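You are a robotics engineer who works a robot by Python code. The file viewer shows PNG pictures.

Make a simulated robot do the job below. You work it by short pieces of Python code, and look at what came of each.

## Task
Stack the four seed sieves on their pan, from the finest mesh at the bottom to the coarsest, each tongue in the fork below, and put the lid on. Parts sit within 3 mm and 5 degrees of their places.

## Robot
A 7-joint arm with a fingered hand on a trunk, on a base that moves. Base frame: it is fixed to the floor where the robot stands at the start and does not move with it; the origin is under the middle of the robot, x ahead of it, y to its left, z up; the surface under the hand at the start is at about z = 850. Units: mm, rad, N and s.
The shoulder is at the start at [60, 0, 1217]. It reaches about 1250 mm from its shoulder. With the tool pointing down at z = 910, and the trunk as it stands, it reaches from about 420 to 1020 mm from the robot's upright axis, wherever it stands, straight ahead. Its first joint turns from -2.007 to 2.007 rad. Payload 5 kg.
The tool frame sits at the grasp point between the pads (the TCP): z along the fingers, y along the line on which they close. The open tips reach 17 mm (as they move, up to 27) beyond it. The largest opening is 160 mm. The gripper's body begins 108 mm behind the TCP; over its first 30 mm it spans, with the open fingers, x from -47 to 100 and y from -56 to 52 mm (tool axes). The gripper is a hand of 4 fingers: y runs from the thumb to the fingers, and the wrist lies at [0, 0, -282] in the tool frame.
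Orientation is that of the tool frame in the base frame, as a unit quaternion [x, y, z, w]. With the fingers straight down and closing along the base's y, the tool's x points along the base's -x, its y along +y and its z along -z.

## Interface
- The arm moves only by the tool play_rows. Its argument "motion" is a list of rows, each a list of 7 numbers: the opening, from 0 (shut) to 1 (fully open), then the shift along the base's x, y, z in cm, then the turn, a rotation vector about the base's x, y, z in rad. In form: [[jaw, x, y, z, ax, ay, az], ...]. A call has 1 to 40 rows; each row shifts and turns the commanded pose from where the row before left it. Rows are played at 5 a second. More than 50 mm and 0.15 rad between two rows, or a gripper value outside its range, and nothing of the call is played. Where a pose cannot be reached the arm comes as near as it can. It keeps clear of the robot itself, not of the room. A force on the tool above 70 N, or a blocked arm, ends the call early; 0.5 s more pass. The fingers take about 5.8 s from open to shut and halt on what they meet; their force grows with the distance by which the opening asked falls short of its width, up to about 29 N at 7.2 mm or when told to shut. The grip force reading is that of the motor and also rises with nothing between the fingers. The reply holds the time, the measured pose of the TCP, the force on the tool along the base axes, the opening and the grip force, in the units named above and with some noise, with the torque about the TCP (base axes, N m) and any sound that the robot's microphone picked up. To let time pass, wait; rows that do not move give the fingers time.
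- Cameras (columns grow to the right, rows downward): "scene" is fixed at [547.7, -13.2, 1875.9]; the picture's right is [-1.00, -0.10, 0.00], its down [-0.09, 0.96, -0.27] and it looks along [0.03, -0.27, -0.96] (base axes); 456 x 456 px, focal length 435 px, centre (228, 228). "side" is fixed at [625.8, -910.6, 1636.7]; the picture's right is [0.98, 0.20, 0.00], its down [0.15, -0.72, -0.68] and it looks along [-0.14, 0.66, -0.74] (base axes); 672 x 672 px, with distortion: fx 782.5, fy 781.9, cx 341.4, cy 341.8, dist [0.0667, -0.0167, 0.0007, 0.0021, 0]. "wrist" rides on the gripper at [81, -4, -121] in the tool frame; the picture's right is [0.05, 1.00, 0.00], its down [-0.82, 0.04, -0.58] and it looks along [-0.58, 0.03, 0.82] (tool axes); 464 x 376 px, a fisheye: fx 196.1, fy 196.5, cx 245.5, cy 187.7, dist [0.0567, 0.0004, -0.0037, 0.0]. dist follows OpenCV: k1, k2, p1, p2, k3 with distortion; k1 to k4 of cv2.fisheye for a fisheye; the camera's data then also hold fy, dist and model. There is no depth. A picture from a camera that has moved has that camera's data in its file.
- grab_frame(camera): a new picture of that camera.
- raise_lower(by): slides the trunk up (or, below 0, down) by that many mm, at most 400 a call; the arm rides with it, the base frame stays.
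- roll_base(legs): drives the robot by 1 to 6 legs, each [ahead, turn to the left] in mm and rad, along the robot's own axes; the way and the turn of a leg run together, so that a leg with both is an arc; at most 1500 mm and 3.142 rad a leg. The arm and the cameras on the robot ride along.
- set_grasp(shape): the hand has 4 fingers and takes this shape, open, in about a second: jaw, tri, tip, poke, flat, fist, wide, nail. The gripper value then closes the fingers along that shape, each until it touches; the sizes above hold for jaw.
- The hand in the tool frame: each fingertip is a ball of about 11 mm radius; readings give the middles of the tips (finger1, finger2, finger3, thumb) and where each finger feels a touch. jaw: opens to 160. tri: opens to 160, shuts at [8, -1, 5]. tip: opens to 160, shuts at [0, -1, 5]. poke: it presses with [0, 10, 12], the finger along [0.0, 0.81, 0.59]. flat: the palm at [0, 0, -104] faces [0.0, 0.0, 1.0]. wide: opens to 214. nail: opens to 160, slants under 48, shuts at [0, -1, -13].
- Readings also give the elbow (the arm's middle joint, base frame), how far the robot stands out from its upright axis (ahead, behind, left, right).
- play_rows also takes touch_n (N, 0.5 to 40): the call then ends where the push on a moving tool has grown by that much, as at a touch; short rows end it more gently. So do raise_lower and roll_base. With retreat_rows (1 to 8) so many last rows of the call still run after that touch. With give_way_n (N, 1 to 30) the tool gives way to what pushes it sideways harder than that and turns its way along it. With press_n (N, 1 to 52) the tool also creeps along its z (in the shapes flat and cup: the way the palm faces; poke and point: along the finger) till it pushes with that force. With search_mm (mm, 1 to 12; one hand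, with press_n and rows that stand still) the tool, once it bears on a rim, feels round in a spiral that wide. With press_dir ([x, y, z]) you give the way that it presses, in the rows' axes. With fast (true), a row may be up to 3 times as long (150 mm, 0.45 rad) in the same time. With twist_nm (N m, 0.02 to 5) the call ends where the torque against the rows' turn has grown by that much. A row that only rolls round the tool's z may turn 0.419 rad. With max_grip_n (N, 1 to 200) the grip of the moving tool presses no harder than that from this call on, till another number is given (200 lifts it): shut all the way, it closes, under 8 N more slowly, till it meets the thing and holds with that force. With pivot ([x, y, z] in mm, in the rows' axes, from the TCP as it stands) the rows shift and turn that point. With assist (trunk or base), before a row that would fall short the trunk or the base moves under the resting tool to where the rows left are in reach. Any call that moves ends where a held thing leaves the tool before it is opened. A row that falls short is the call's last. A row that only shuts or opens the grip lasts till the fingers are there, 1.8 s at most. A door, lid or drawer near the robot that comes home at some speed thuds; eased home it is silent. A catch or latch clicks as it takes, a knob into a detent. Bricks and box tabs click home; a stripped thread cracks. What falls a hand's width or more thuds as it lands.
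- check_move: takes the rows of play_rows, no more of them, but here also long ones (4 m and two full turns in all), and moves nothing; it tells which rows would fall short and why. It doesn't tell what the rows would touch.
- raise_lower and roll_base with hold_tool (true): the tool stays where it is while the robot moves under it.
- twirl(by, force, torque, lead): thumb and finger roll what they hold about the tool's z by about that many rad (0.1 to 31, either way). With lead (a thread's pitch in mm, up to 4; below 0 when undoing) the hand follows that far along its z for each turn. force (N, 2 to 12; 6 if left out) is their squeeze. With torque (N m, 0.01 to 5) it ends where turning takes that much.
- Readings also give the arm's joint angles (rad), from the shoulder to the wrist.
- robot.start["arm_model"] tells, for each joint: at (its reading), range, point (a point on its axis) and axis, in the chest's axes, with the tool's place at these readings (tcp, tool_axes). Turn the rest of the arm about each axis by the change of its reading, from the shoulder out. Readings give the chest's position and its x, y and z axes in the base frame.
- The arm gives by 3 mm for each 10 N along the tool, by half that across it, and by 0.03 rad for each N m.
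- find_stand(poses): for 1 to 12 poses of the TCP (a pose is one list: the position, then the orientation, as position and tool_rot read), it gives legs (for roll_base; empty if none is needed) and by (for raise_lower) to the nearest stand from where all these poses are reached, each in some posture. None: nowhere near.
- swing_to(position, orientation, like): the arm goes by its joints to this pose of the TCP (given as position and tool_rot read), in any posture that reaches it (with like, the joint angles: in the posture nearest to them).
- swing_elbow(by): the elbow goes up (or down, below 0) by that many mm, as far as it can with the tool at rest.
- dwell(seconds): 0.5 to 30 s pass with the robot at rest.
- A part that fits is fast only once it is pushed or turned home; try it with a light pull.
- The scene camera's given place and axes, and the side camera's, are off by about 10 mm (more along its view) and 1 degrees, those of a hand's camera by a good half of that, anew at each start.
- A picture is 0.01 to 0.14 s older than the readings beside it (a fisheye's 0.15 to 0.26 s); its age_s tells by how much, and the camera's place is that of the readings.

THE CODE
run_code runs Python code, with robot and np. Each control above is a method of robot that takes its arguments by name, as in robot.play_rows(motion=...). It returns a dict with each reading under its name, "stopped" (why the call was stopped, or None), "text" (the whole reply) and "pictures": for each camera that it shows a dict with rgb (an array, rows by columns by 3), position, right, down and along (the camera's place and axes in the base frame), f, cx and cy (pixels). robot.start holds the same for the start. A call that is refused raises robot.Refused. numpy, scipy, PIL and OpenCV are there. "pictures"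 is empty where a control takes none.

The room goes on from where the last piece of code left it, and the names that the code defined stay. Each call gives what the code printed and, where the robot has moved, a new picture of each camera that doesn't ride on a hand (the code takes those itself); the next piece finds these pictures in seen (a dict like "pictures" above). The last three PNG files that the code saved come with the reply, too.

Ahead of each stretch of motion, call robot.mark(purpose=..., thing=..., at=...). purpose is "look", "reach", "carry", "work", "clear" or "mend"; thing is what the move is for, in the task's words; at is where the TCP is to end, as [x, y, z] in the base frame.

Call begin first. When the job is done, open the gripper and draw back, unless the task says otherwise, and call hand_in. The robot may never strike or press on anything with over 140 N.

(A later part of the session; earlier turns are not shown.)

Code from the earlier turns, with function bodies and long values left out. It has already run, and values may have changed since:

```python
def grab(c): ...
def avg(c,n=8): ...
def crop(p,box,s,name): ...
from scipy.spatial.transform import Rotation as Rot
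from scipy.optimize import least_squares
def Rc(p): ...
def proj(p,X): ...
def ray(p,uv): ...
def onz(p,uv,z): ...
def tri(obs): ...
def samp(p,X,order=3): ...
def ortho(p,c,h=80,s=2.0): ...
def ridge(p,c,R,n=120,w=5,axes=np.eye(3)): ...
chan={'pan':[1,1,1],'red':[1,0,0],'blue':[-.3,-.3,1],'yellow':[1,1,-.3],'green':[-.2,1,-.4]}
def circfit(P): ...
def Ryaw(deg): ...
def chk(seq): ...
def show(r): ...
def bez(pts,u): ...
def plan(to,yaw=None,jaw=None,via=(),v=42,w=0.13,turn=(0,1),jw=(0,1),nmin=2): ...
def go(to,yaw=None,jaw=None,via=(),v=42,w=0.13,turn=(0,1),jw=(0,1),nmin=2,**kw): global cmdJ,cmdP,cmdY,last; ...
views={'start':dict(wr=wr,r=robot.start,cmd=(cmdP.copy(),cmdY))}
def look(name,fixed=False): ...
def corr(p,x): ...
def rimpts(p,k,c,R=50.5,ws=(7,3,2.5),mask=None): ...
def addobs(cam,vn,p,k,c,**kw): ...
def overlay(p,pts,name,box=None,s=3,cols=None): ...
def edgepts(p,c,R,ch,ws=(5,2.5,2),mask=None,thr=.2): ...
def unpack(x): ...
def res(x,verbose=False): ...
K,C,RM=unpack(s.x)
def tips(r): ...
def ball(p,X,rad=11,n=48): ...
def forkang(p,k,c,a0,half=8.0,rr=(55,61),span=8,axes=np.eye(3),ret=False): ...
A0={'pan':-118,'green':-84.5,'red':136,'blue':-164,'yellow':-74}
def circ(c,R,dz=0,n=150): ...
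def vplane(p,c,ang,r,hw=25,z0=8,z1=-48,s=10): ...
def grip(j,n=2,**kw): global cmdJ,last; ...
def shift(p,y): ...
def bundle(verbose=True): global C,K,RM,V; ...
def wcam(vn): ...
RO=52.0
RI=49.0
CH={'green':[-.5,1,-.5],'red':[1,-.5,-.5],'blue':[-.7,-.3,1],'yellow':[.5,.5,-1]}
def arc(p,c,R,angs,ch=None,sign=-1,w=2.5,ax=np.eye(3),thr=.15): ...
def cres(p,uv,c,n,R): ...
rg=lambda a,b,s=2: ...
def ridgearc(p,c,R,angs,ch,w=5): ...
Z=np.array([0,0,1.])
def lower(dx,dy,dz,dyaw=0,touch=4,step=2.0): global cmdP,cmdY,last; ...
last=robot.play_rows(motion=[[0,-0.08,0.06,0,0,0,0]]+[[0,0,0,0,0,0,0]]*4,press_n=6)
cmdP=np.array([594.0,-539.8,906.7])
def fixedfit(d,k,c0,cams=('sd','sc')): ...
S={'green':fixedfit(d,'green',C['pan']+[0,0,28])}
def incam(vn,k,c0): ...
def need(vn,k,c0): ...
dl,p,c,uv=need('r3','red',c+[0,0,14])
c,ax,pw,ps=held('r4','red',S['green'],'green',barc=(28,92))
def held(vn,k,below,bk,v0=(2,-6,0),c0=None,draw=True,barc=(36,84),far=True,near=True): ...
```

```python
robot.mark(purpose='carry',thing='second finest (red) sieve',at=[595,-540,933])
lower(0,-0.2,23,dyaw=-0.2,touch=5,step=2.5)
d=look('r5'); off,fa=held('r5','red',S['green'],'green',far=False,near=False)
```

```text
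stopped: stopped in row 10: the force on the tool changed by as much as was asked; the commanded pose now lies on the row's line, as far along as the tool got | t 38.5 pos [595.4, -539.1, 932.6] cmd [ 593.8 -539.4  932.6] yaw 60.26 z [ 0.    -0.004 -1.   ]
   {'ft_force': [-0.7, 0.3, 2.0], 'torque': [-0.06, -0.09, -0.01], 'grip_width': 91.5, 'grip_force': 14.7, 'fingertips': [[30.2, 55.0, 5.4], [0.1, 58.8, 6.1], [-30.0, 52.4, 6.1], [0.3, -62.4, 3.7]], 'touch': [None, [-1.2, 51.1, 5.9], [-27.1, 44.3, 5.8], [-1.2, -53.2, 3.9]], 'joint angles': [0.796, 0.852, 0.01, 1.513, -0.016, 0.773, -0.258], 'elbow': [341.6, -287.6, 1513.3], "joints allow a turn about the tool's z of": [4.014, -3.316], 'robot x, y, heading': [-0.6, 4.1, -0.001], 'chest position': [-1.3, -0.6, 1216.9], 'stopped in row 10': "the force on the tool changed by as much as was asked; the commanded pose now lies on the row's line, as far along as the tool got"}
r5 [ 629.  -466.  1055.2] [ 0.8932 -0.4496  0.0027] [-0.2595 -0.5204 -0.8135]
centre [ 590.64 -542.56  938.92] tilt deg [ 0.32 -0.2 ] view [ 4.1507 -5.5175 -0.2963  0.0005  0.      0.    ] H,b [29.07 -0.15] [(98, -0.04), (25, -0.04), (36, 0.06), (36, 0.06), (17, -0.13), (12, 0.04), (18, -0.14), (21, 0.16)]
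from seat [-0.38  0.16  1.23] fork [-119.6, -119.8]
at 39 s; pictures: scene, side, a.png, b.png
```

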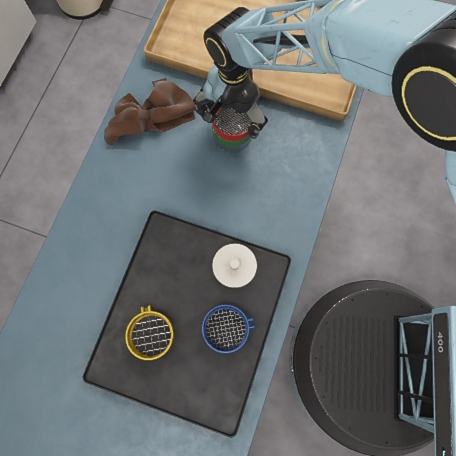

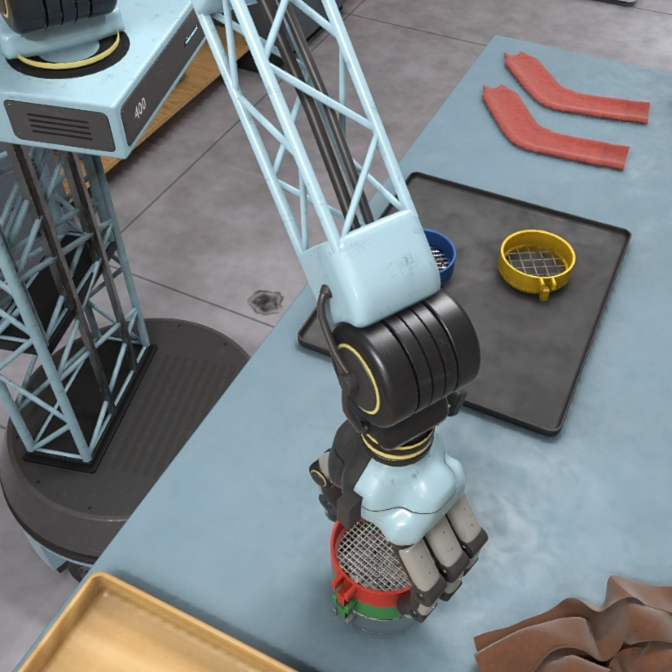

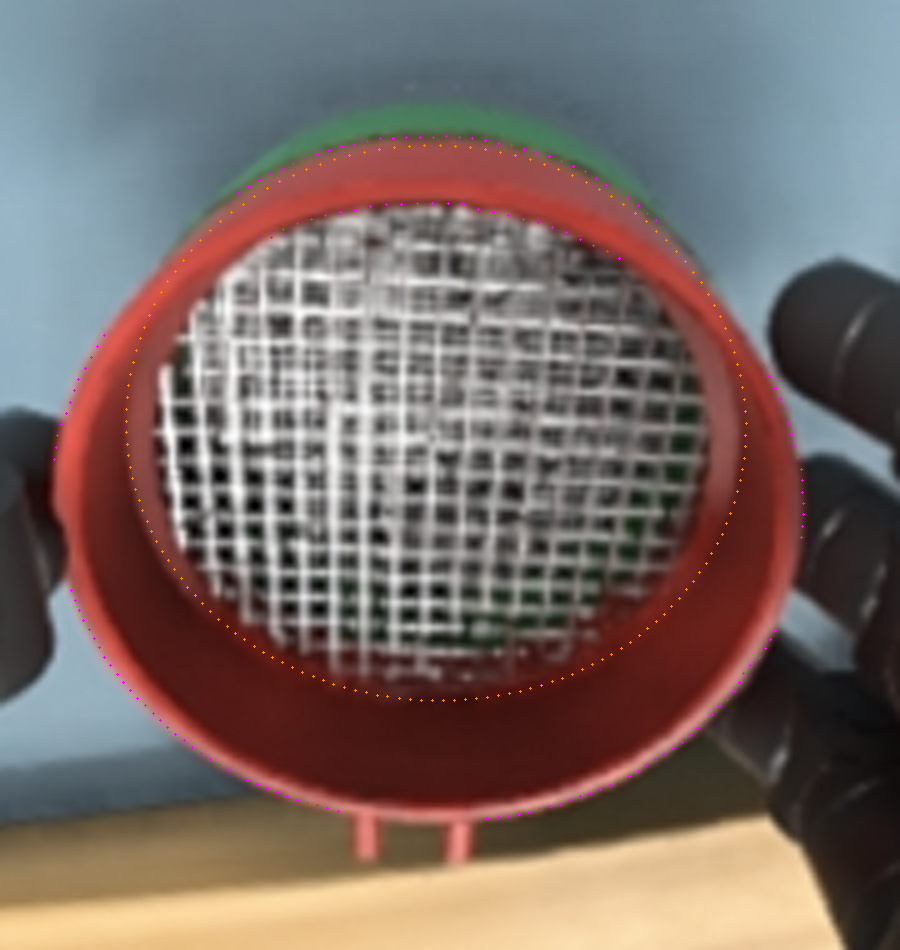

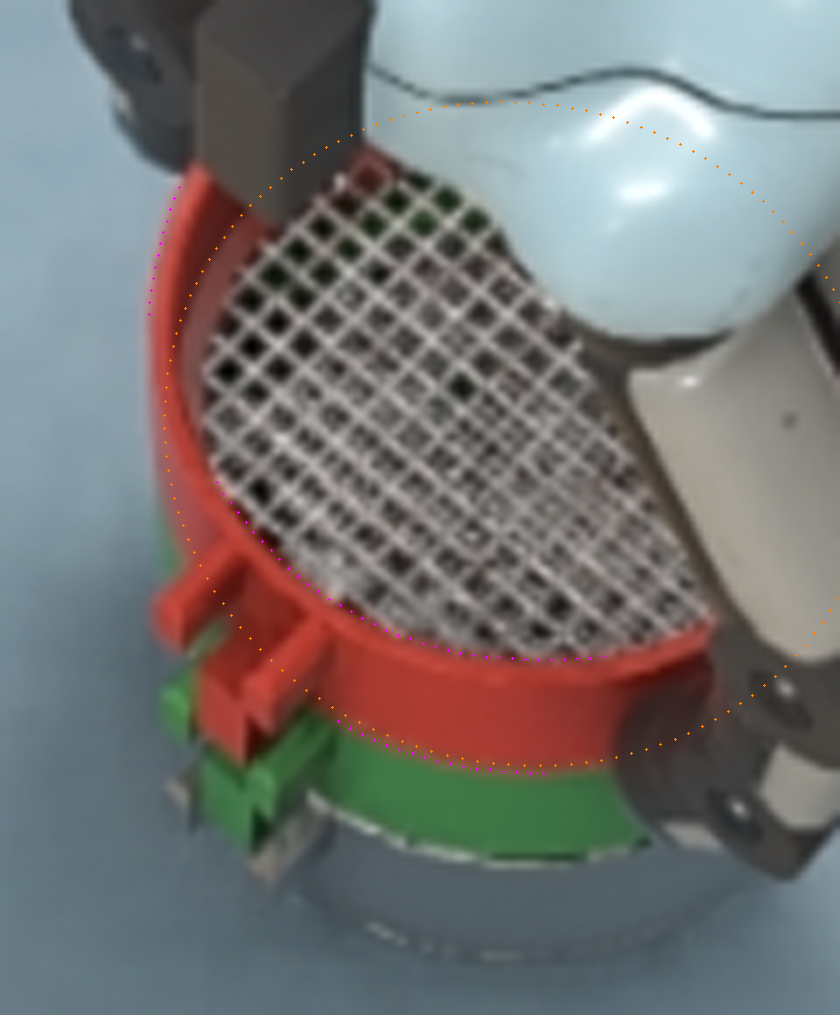

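```python
pc=corr(d['sc'],K['sc']); FA={}
for k in('blue','yellow'):
    uv,c,R,wd,e=rimpts(pc,k,C[k]+[2,4,0]); C[k]=c; FA[k]=forkang(pc,k,c,A0[k]); print(k,c,R,e,FA[k])
cmdP[2]=934.
robot.mark(purpose='clear',thing='second finest (red) sieve',at=[594,-540,985])
grip(0.82,n=1)
yb=FA['blue']+180; a=np.radians(yb); T=C['blue']+3*np.array([np.sin(a),-np.cos(a),0])+[2,0,0]
robot.mark(purpose='reach',thing='second coarsest (blue) sieve',at=[float(v) for v in T+[0,0,2]])
go(T+[0,0,42],yaw=yb,jaw=0.82,via=[(594,-540,1010),(594,-540,1020),T+[0,0,100],T+[0,0,85]],turn=(0.1,0.95))
d=look('b0'); dl,p,c,uv=need('b0','blue',C['blue']+[4,2,0]); print(forkang(p,'bluec',c,FA['blue']))
overlay(p,[uv],'a.png',s=2)
S['red']=fixedfit(d,'red',S['green']+[0,0,28.5])
crop(d['sd'],(315,485,450,645),7,'b.png')
```

```text
blue [557.2161 -49.7594 885.1883] 50.51865281890574 0.08223365937241311 -163.5
yellow [723.1436 -17.8747 885.1883] 50.44667943795041 0.14768383556231157 -73.2
stopped: None | t 40.5 pos [595.6, -539.2, 932.3] cmd [ 593.8 -539.4  934. ] yaw 60.26 z [-0.002 -0.004 -1.   ]
   {'ft_force': [-0.8, 0.1, 0.6], 'mean force': [-0.38, 0.01, 0.36], 'torque': [0.01, 0.03, 0.01], 'grip_width': 131.3, 'grip_force': 0.1, 'fingertips': [[29.7, 75.9, 7.1], [-0.5, 76.4, 6.0], [-29.7, 76.1, 6.9], [-0.8, -77.8, 3.3]], 'joint angles': [0.796, 0.852, 0.01, 1.51, -0.016, 0.777, -0.258], 'elbow': [344.9, -290.2, 1513.9], "joints allow a turn about the tool's z of": [4.014, -3.316], 'robot x, y, heading': [-0.6, 4.1, -0.001], 'chest position': [-1.2, -0.7, 1217.0]}
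stopped: None | t 44.1 pos [561.2, -52.6, 927.5] cmd [560.1 -52.6 927.2] yaw 16.68 z [-0.002 -0.    -1.   ]
   {'ft_force': [-0.1, -1.0, 0.6], 'torque': [0.02, -0.01, 0.03], 'grip_width': 131.3, 'grip_force': 0.1, 'fingertips': [[29.7, 75.9, 7.1], [-0.5, 76.4, 6.0], [-29.7, 76.1, 6.9], [-0.8, -77.8, 3.3]], 'joint angles': [-0.031, 0.548, -0.157, 2.224, 0.216, 0.386, 0.972], 'elbow': [358.1, 1.1, 1617.7], "joints allow a turn about the tool's z of": [2.967, -5.236], 'robot x, y, heading': [-0.6, 4.1, -0.001], 'chest position': [-1.0, -0.6, 1217.0]}
b0 [ 638.5  -26.3 1048. ] [ 0.3373 -0.9414 -0.0016] [-0.5468 -0.1945 -0.8145]
b0 blue [561.6 -44.5 879.3] e 0.09 n 112
need [  2.6   2.6 -49.8]
-162.7
red fixed cams [ 590.8  -542.72  937.82   50.53] [114, 117] fork [-120.2, -120.1]
at 44 s; pictures: scene, side, a.png, b.png
```

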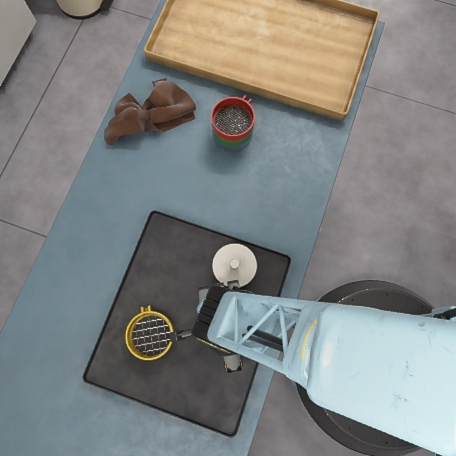

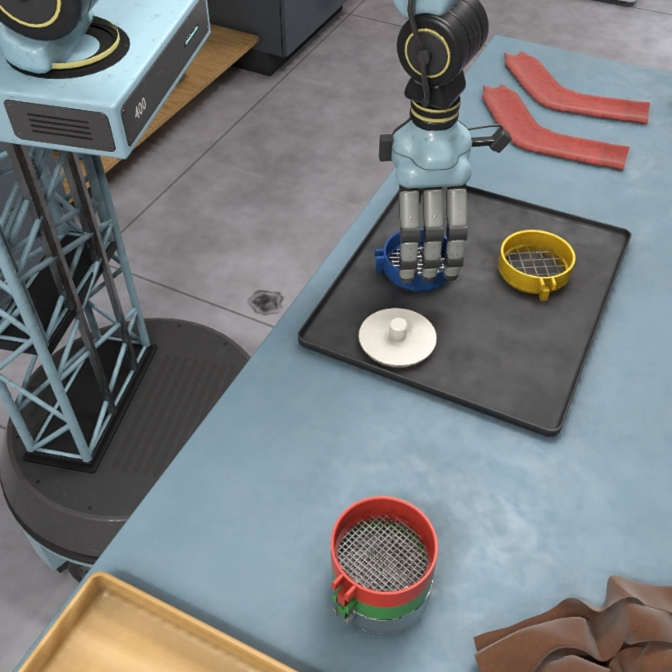

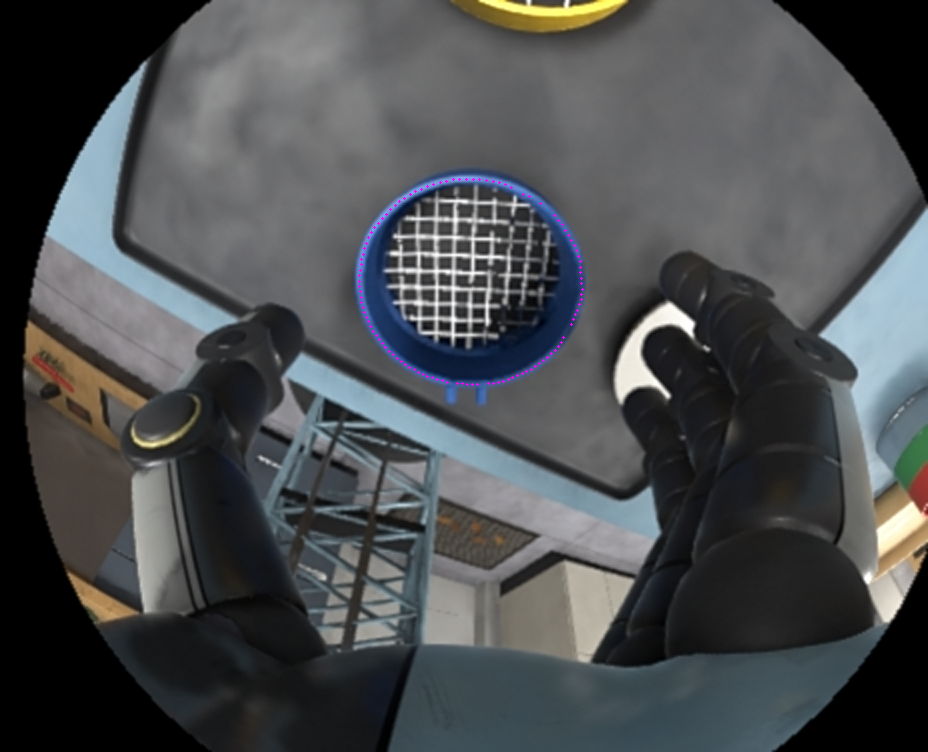

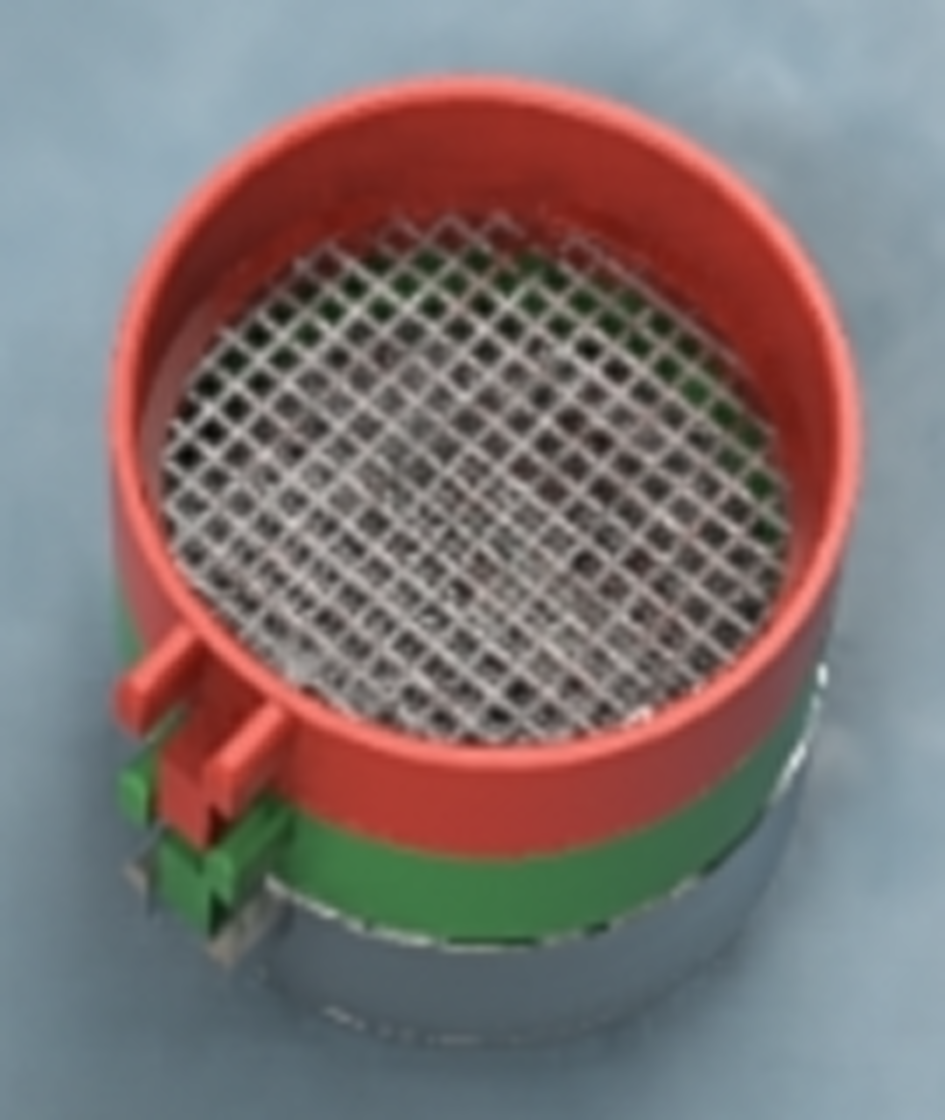

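```python
dl=dl+[0.5,0,4.5]
robot.mark(purpose='reach',thing='second coarsest (blue) sieve',at=[float(v) for v in cmdP+dl])
go(cmdP+dl,via=[cmdP+dl*[1,1,.3]],v=20)
d=look('b1'); dl,p,c,uv=need('b1','blue',c)
if np.linalg.norm(dl[:2])<3.2 and -4.5<dl[2]<2 and not any(last.get('touch') or []):
    grip(0.0,n=2,max_grip_n=15)
    d=look('b2'); dl,p,c,uv=need('b2','blue',c); print(forkang(p,'bluec',c,-163))
overlay(p,[uv],'a.png',s=2)
```

```text
stopped: None | t 45.3 pos [563.6, -50.2, 882.4] cmd [563.2 -50.1 881.9] yaw 16.80 z [-0.     0.002 -1.   ]
   {'ft_force': [0.3, -0.2, 0.7], 'torque': [0.01, -0.01, 0.02], 'grip_width': 131.3, 'grip_force': 0.0, 'fingertips': [[29.7, 75.9, 7.1], [-0.5, 76.4, 6.0], [-29.7, 76.1, 6.9], [-0.8, -77.8, 3.3]], 'joint angles': [-0.005, 0.644, -0.119, 2.21, 0.246, 0.302, 0.951], 'elbow': [394.8, -4.2, 1591.2], "joints allow a turn about the tool's z of": [2.967, -5.236], 'robot x, y, heading': [-0.6, 4.1, -0.001], 'chest position': [-1.2, -0.5, 1217.0]}
b1 [ 639.8  -23.9 1002.1] [ 0.3378 -0.9412 -0.0027] [-0.5453 -0.1934 -0.8157]
b1 blue [559.6 -45.4 884.4] e 0.11 n 103
need [-0.9 -0.9  1.4]
stopped: None | t 48.6 pos [563.6, -50.0, 882.4] cmd [563.2 -50.1 881.9] yaw 16.80 z [ 0.  0. -1.]
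   {'ft_force': [0.4, -0.3, 0.2], 'mean force': [0.04, 0.01, 0.19], 'torque': [-0.07, 0.01, -0.02], 'grip_width': 89.4, 'grip_force': 15.1, 'fingertips': [[30.0, 49.1, 7.6], [0.2, 58.3, 5.2], [-30.2, 50.9, 6.8], [-0.4, -63.2, 4.1]], 'touch': [[27.1, 40.5, 7.1], [-1.7, 50.2, 5.4], [-27.2, 44.5, 7.5], [-1.4, -53.8, 3.0]], 'joint angles': [-0.007, 0.644, -0.12, 2.21, 0.246, 0.302, 0.953], 'elbow': [392.7, -6.0, 1588.2], "joints allow a turn about the tool's z of": [2.967, -5.236], 'robot x, y, heading': [-0.6, 4.1, -0.001], 'chest position': [-1.2, -0.4, 1217.0]}
b2 [ 639.8  -23.5 1002.1] [ 0.3381 -0.9411 -0.0016] [-0.545  -0.1944 -0.8156]
b2 blue [559.4 -44.4 885.7] e 0.15 n 100
need [-1.2 -0.1  2.6]
-162.5
at 49 s; pictures: scene, side, a.png
```

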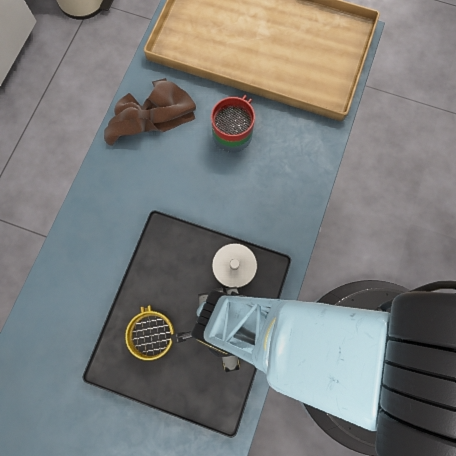

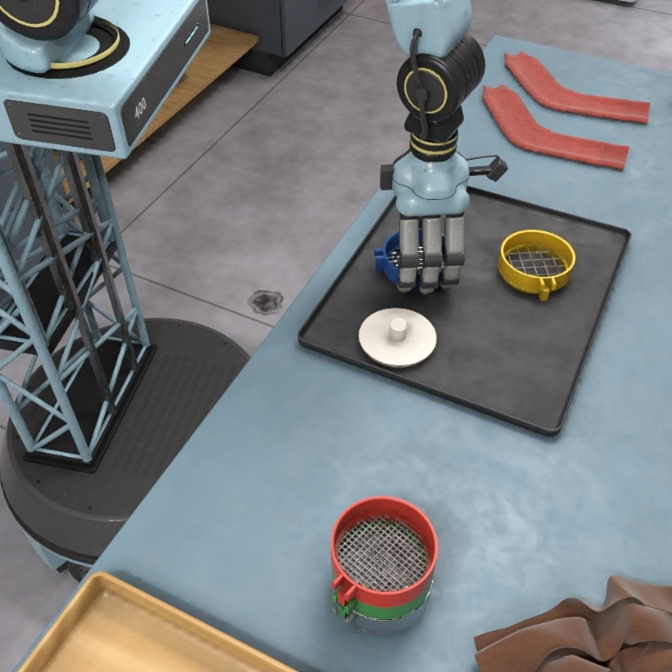

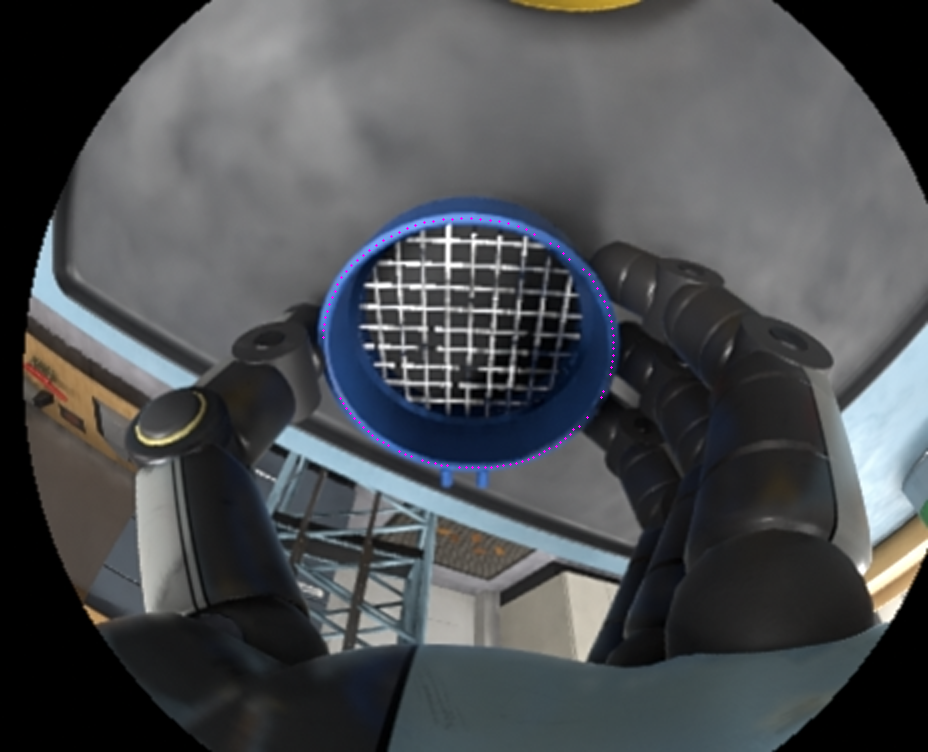

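```python
robot.mark(purpose='carry',thing='second coarsest (blue) sieve',at=[595,-539,960])
go((595.0,-539.3,978),yaw=59.1,via=[cmdP+[0,0,110],cmdP+[0,0,130],(595,-539,1030),(595,-539,1015)],turn=(0.08,0.95))
d=look('b3'); held('b3','blue',S['red'],'red',far=False,near=False); off,fa=held('b3','blue',S['red'],'red')
```

```text
stopped: None | t 52.5 pos [596.9, -540.4, 976.9] cmd [ 595.  -539.3  978. ] yaw 58.98 z [ 0.  0. -1.]
   {'ft_force': [-0.4, 0.1, -0.6], 'torque': [0.06, 0.0, 0.0], 'grip_width': 89.3, 'grip_force': 15.2, 'fingertips': [[30.9, 48.6, 5.6], [0.2, 58.3, 5.2], [-28.9, 50.8, 5.7], [-0.4, -63.2, 4.1]], 'touch': [[27.2, 40.7, 5.6], [-1.3, 49.5, 6.2], [-27.2, 43.6, 7.0], [-2.1, -53.5, 2.3]], 'joint angles': [0.787, 0.803, -0.002, 1.497, 0.002, 0.841, -0.25], 'elbow': [335.1, -277.1, 1533.3], "joints allow a turn about the tool's z of": [3.84, -3.316], 'robot x, y, heading': [-0.6, 4.1, -0.001], 'chest position': [-1.1, -0.7, 1217.5]}
b3 [ 635.1 -468.7 1098.3] [ 0.8828 -0.4699  0.0007] [-0.2713 -0.5109 -0.8158]
centre [ 592.   -542.3   982.15] tilt deg [1.52 0.14] view [ 1.8912 -3.8008 -1.0548  0.0008  0.      0.    ] H,b [31.66 -0.46] [(98, 0.07), (25, 0.14), (36, -0.23), (36, 0.04), (17, -0.14), (12, -0.15), (18, -0.26), (21, 0.46)]
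from seat [ 1.13  1.16 16.34] fork [-120.8, -120.1]
centre [ 591.88 -542.52  983.55] tilt deg [1.19 0.11] view [ 1.7866 -2.9396 -0.8717 -0.0092  0.0008  0.0001] H,b [33.7  -0.83] [(98, 0.06), (25, -0.14), (36, -0.19), (36, 0.19), (17, -0.23), (12, -0.01), (18, 0.12), (21, 0.7), (25, -0.02), (26, -0.27)]
from seat [ 1.03  0.78 17.74] fork [-120.9, -119.6]
at 52 s; pictures: scene, side, a.png, b.png
```

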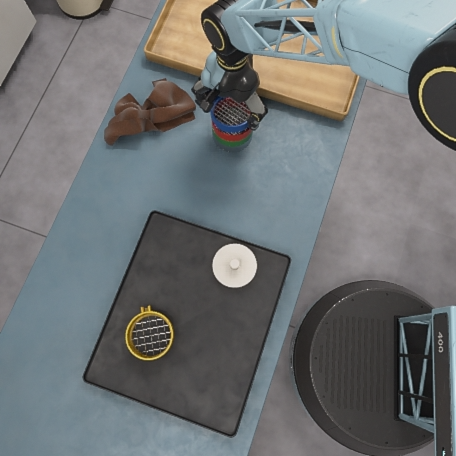

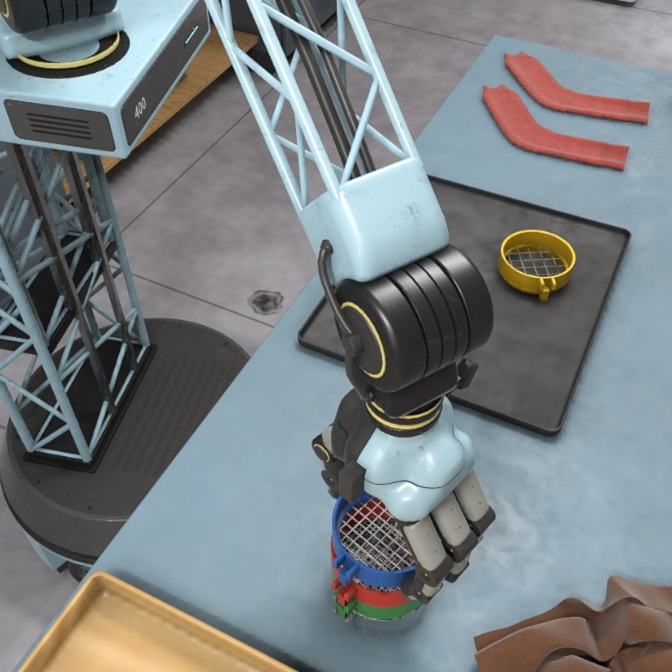

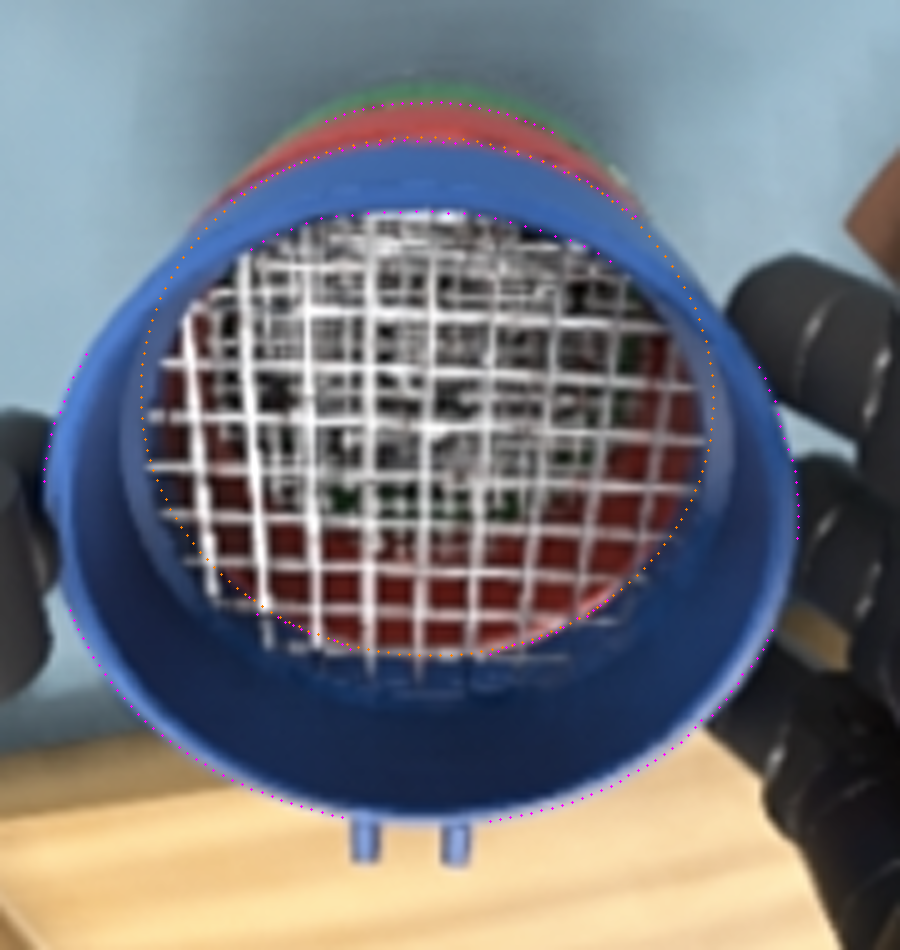

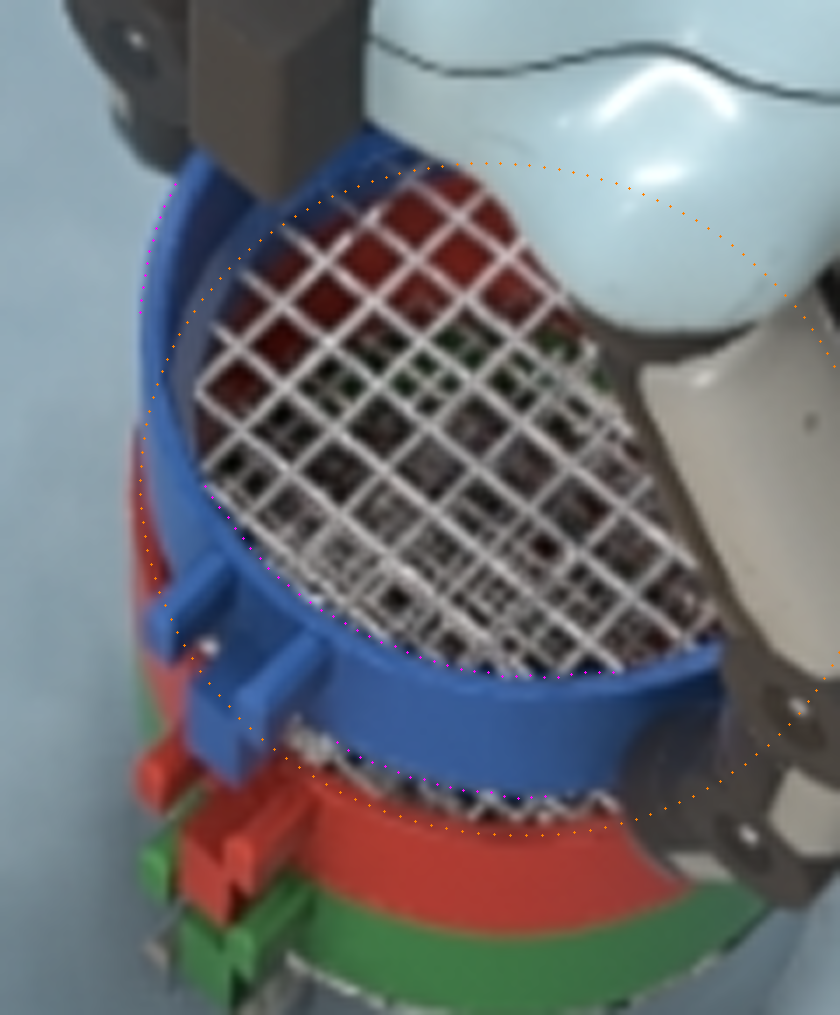

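```python
lower(-1.0,-0.9,22,dyaw=0.3,touch=5,step=2.5)
d=look('b4'); off,fa=held('b4','blue',S['red'],'red',far=False,near=False)
```

```text
stopped: stopped in row 9: the force on the tool changed by as much as was asked; the commanded pose now lies on the row's line, as far along as the tool got | t 54.9 pos [595.4, -539.5, 960.7] cmd [ 594.  -540.2  960.7] yaw 59.43 z [ 0.003 -0.001 -1.   ]
   {'ft_force': [1.1, 0.6, 1.0], 'torque': [-0.01, -0.01, 0.01], 'grip_width': 89.0, 'grip_force': 14.6, 'fingertips': [[30.5, 47.8, 6.5], [0.2, 58.3, 5.2], [-28.9, 50.8, 5.7], [-0.4, -63.2, 4.1]], 'touch': [[27.2, 40.9, 5.7], [-1.3, 50.2, 6.5], [-26.8, 43.4, 6.2], [-2.0, -53.6, 3.3]], 'joint angles': [0.789, 0.82, 0.0, 1.503, 0.0, 0.817, -0.258], 'elbow': [337.1, -281.1, 1526.6], "joints allow a turn about the tool's z of": [3.84, -3.316], 'robot x, y, heading': [-0.6, 4.1, -0.001], 'chest position': [-1.2, -0.7, 1217.4], 'stopped in row 9': "the force on the tool changed by as much as was asked; the commanded pose now lies on the row's line, as far along as the tool got"}
b4 [ 631.6 -470.  1082.9] [ 0.8868 -0.4621  0.0012] [-0.2659 -0.5123 -0.8166]
centre [ 590.66 -543.23  965.57] tilt deg [0.39 0.14] view [ 3.572  -3.5073 -1.4969  0.0001 -0.0001  0.    ] H,b [27.72 -0.01] [(98, 0.0), (25, -0.0), (36, 0.01), (36, -0.01), (17, 0.0), (12, -0.09), (18, -0.11), (21, 0.0)]
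from seat [-0.21 -0.33 -0.24] fork [-120.0, -120.0]
at 55 s; pictures: scene, side, a.png, b.png
```

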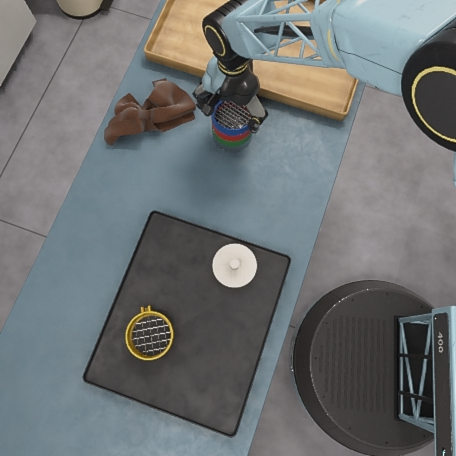

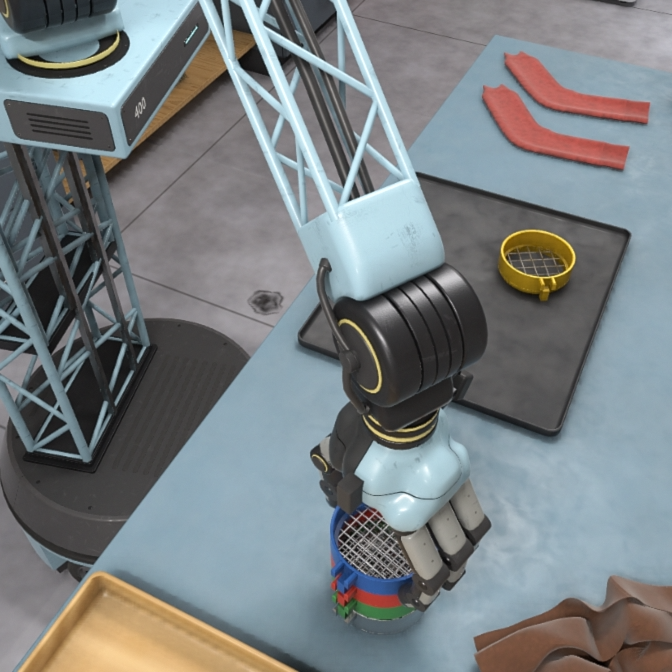

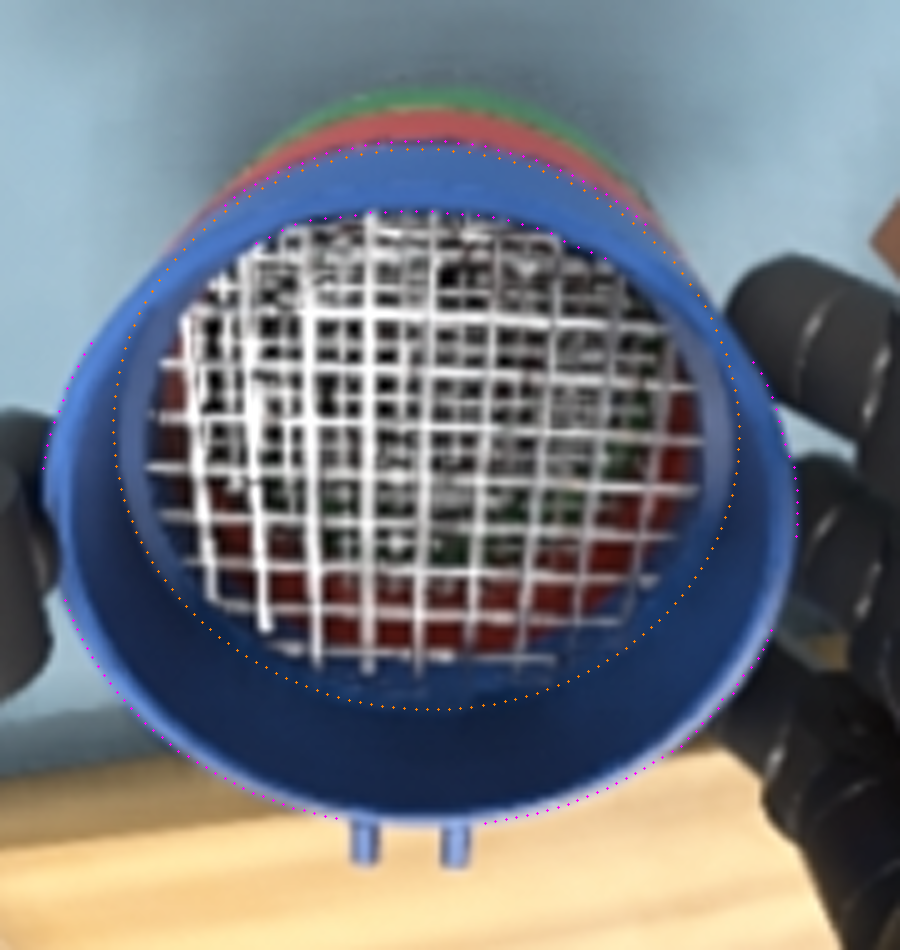

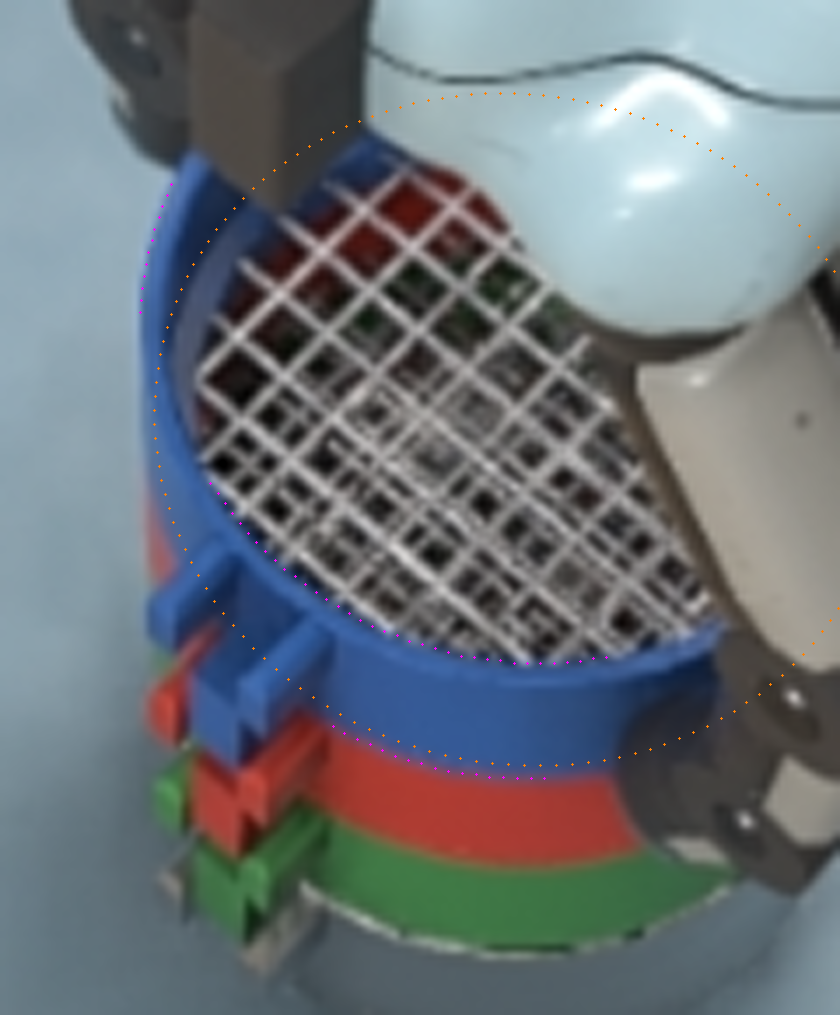

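```python
cmdP[2]=961.8
robot.mark(purpose='clear',thing='second coarsest (blue) sieve',at=[594,-540,1010])
grip(0.82,n=1)
yb=FA['yellow']+180; a=np.radians(yb); T=C['yellow']+3*np.array([np.sin(a),-np.cos(a),0])+[2,1,0]
robot.mark(purpose='reach',thing='coarsest (yellow) sieve',at=[float(v) for v in T])
go(T+[0,0,40],yaw=yb,jaw=0.80,via=[(594,-540,1040),(594,-540,1050),T+[0,0,110],T+[0,0,85]],turn=(0.1,0.95))
d=look('y0'); dl,p,c,uv=need('y0','yellow',C['yellow']+[3,2,0]); print(forkang(p,'yellowc',c,FA['yellow']))
overlay(p,[uv],'a.png',s=2)
S['blue']=fixedfit(d,'blue',S['red']+[0,0,28])
crop(d['sd'],(315,470,450,645),6,'b.png')
```

```text
stopped: None | t 56.7 pos [595.4, -539.4, 960.3] cmd [ 594.  -540.2  961.8] yaw 59.43 z [ 0.003 -0.001 -1.   ]
   {'ft_force': [0.6, -0.5, 0.3], 'mean force': [0.12, 0.14, 0.45], 'torque': [0.01, 0.03, -0.03], 'grip_width': 131.6, 'grip_force': 0.2, 'fingertips': [[30.2, 75.0, 6.6], [0.5, 77.4, 7.4], [-29.4, 75.6, 6.7], [-0.4, -78.4, 4.2]], 'joint angles': [0.791, 0.822, 0.0, 1.503, 0.002, 0.817, -0.258], 'elbow': [337.0, -282.8, 1523.8], "joints allow a turn about the tool's z of": [3.84, -3.316], 'robot x, y, heading': [-0.6, 4.1, -0.001], 'chest position': [-1.2, -0.7, 1217.5]}
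stopped: None | t 60.8 pos [728.2, -15.6, 922.6] cmd [728.  -16.  925.2] yaw 106.99 z [-0.003 -0.    -1.   ]
   {'ft_force': [0.3, 0.2, 0.7], 'torque': [0.0, -0.02, 0.03], 'grip_width': 129.3, 'grip_force': 0.0, 'fingertips': [[30.1, 74.9, 6.7], [-0.1, 74.7, 6.8], [-29.4, 75.6, 6.7], [0.5, -77.3, 4.0]], 'joint angles': [0.164, 0.749, 0.187, 1.789, -0.216, 0.627, -0.147], 'elbow': [427.2, -52.9, 1551.2], "joints allow a turn about the tool's z of": [4.189, -3.491], 'robot x, y, heading': [-0.6, 4.1, -0.001], 'chest position': [1.4, 0.1, 1217.4]}
y0 [ 700.4   59.4 1045.8] [ 0.9401  0.341  -0.0017] [ 0.1952 -0.5422 -0.8173]
y0 yellow [721.6 -21.6 884. ] e 0.16 n 115
need [  0.3  -2.2 -42.5]
-73.4
blue fixed cams [ 590.42 -543.43  965.59   50.46] [117, 111] fork [-120.2, -120.2]
at 61 s; pictures: scene, side, a.png, b.png
```

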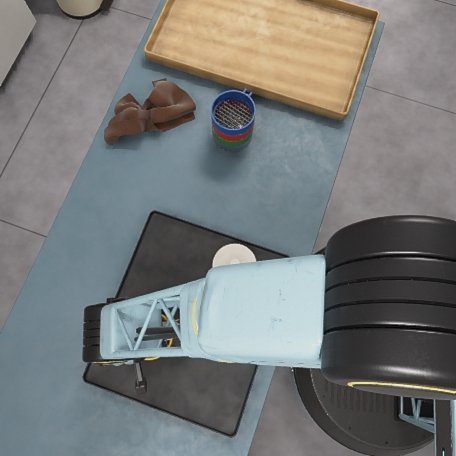

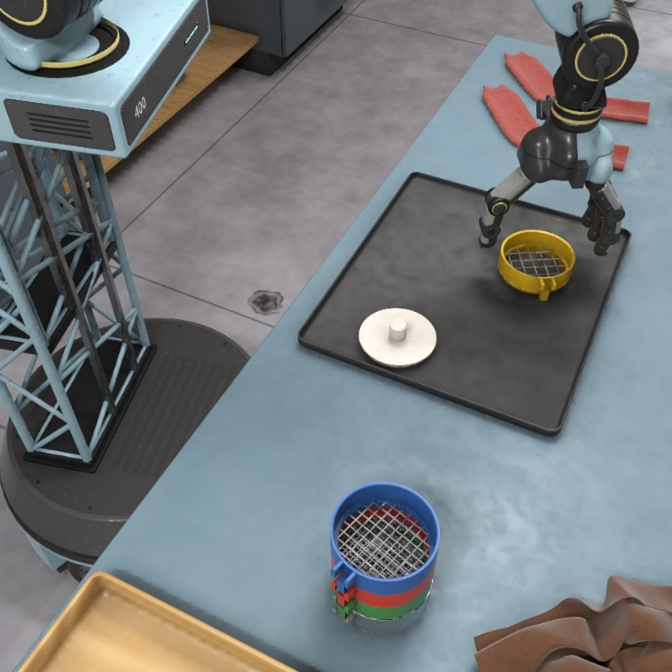

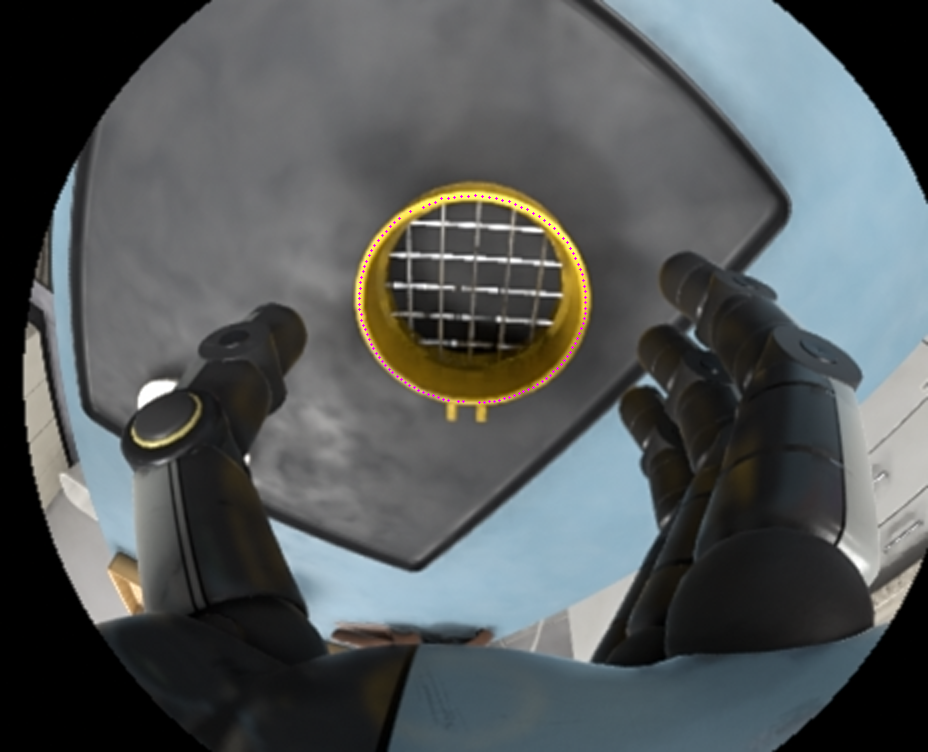

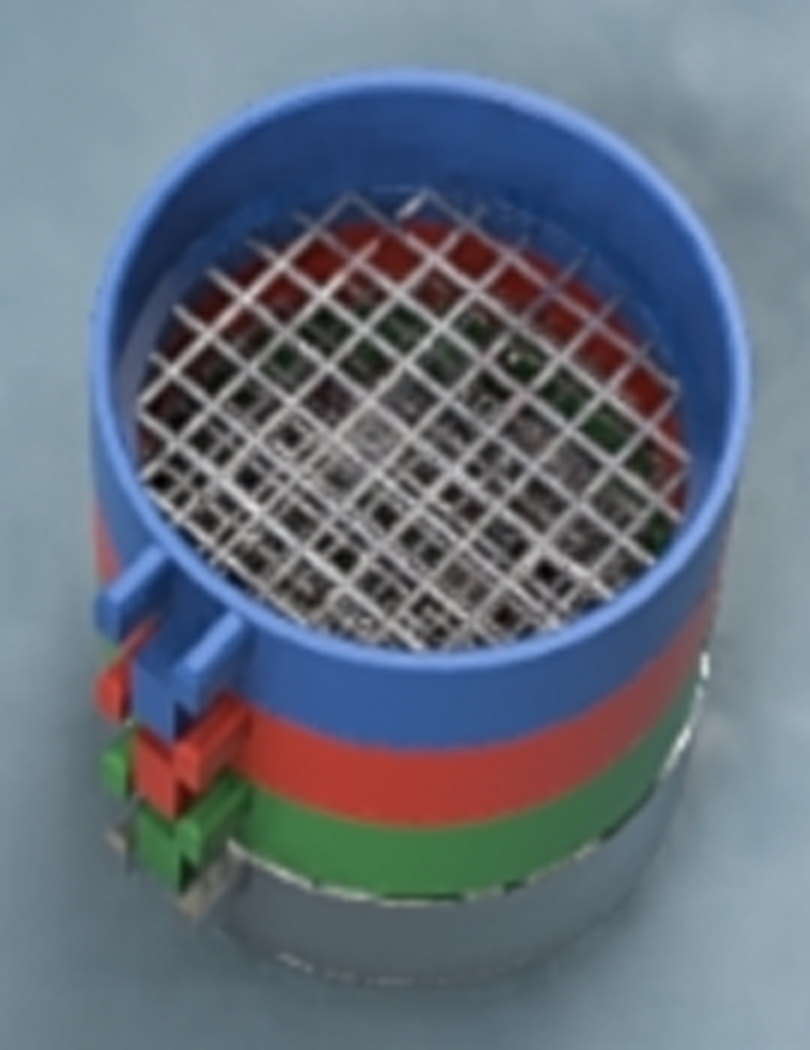

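```python
dl=dl+[0,0.5,4.0]
robot.mark(purpose='reach',thing='coarsest (yellow) sieve',at=[float(v) for v in cmdP+dl])
go(cmdP+dl,via=[cmdP+dl*[1,1,.3]],v=20)
d=look('y1'); dl,p,c,uv=need('y1','yellow',c)
if np.linalg.norm(dl[:2])<3.2 and -4.5<dl[2]<2 and not any(last.get('touch') or []):
    grip(0.0,n=2,max_grip_n=15)
    d=look('y2'); dl,p,c,uv=need('y2','yellow',c); print(forkang(p,'yellowc',c,-73))
overlay(p,[uv],'a.png',s=2)
```

```text
stopped: None | t 61.5 pos [728.3, -17.1, 885.8] cmd [728.3 -17.7 886.7] yaw 106.99 z [-0.006 -0.001 -1.   ]
   {'ft_force': [0.7, 0.4, -0.2], 'torque': [0.01, 0.02, -0.03], 'grip_width': 129.3, 'grip_force': 0.1, 'fingertips': [[30.1, 74.9, 6.7], [-0.1, 74.7, 6.8], [-29.4, 75.6, 6.7], [0.5, -77.3, 4.0]], 'joint angles': [0.155, 0.806, 0.171, 1.782, -0.225, 0.574, -0.141], 'elbow': [448.4, -52.3, 1533.8], "joints allow a turn about the tool's z of": [4.189, -3.491], 'robot x, y, heading': [-0.6, 4.1, -0.001], 'chest position': [1.5, 0.2, 1217.5]}
y1 [ 701.7   58.7 1008.3] [ 0.94    0.3414 -0.0027] [ 0.1943 -0.5415 -0.818 ]
y1 yellow [722.6 -19.9 878.7] e 0.21 n 119
need [  0.1   0.2 -10.3]
at 62 s; pictures: scene, side, a.png
```

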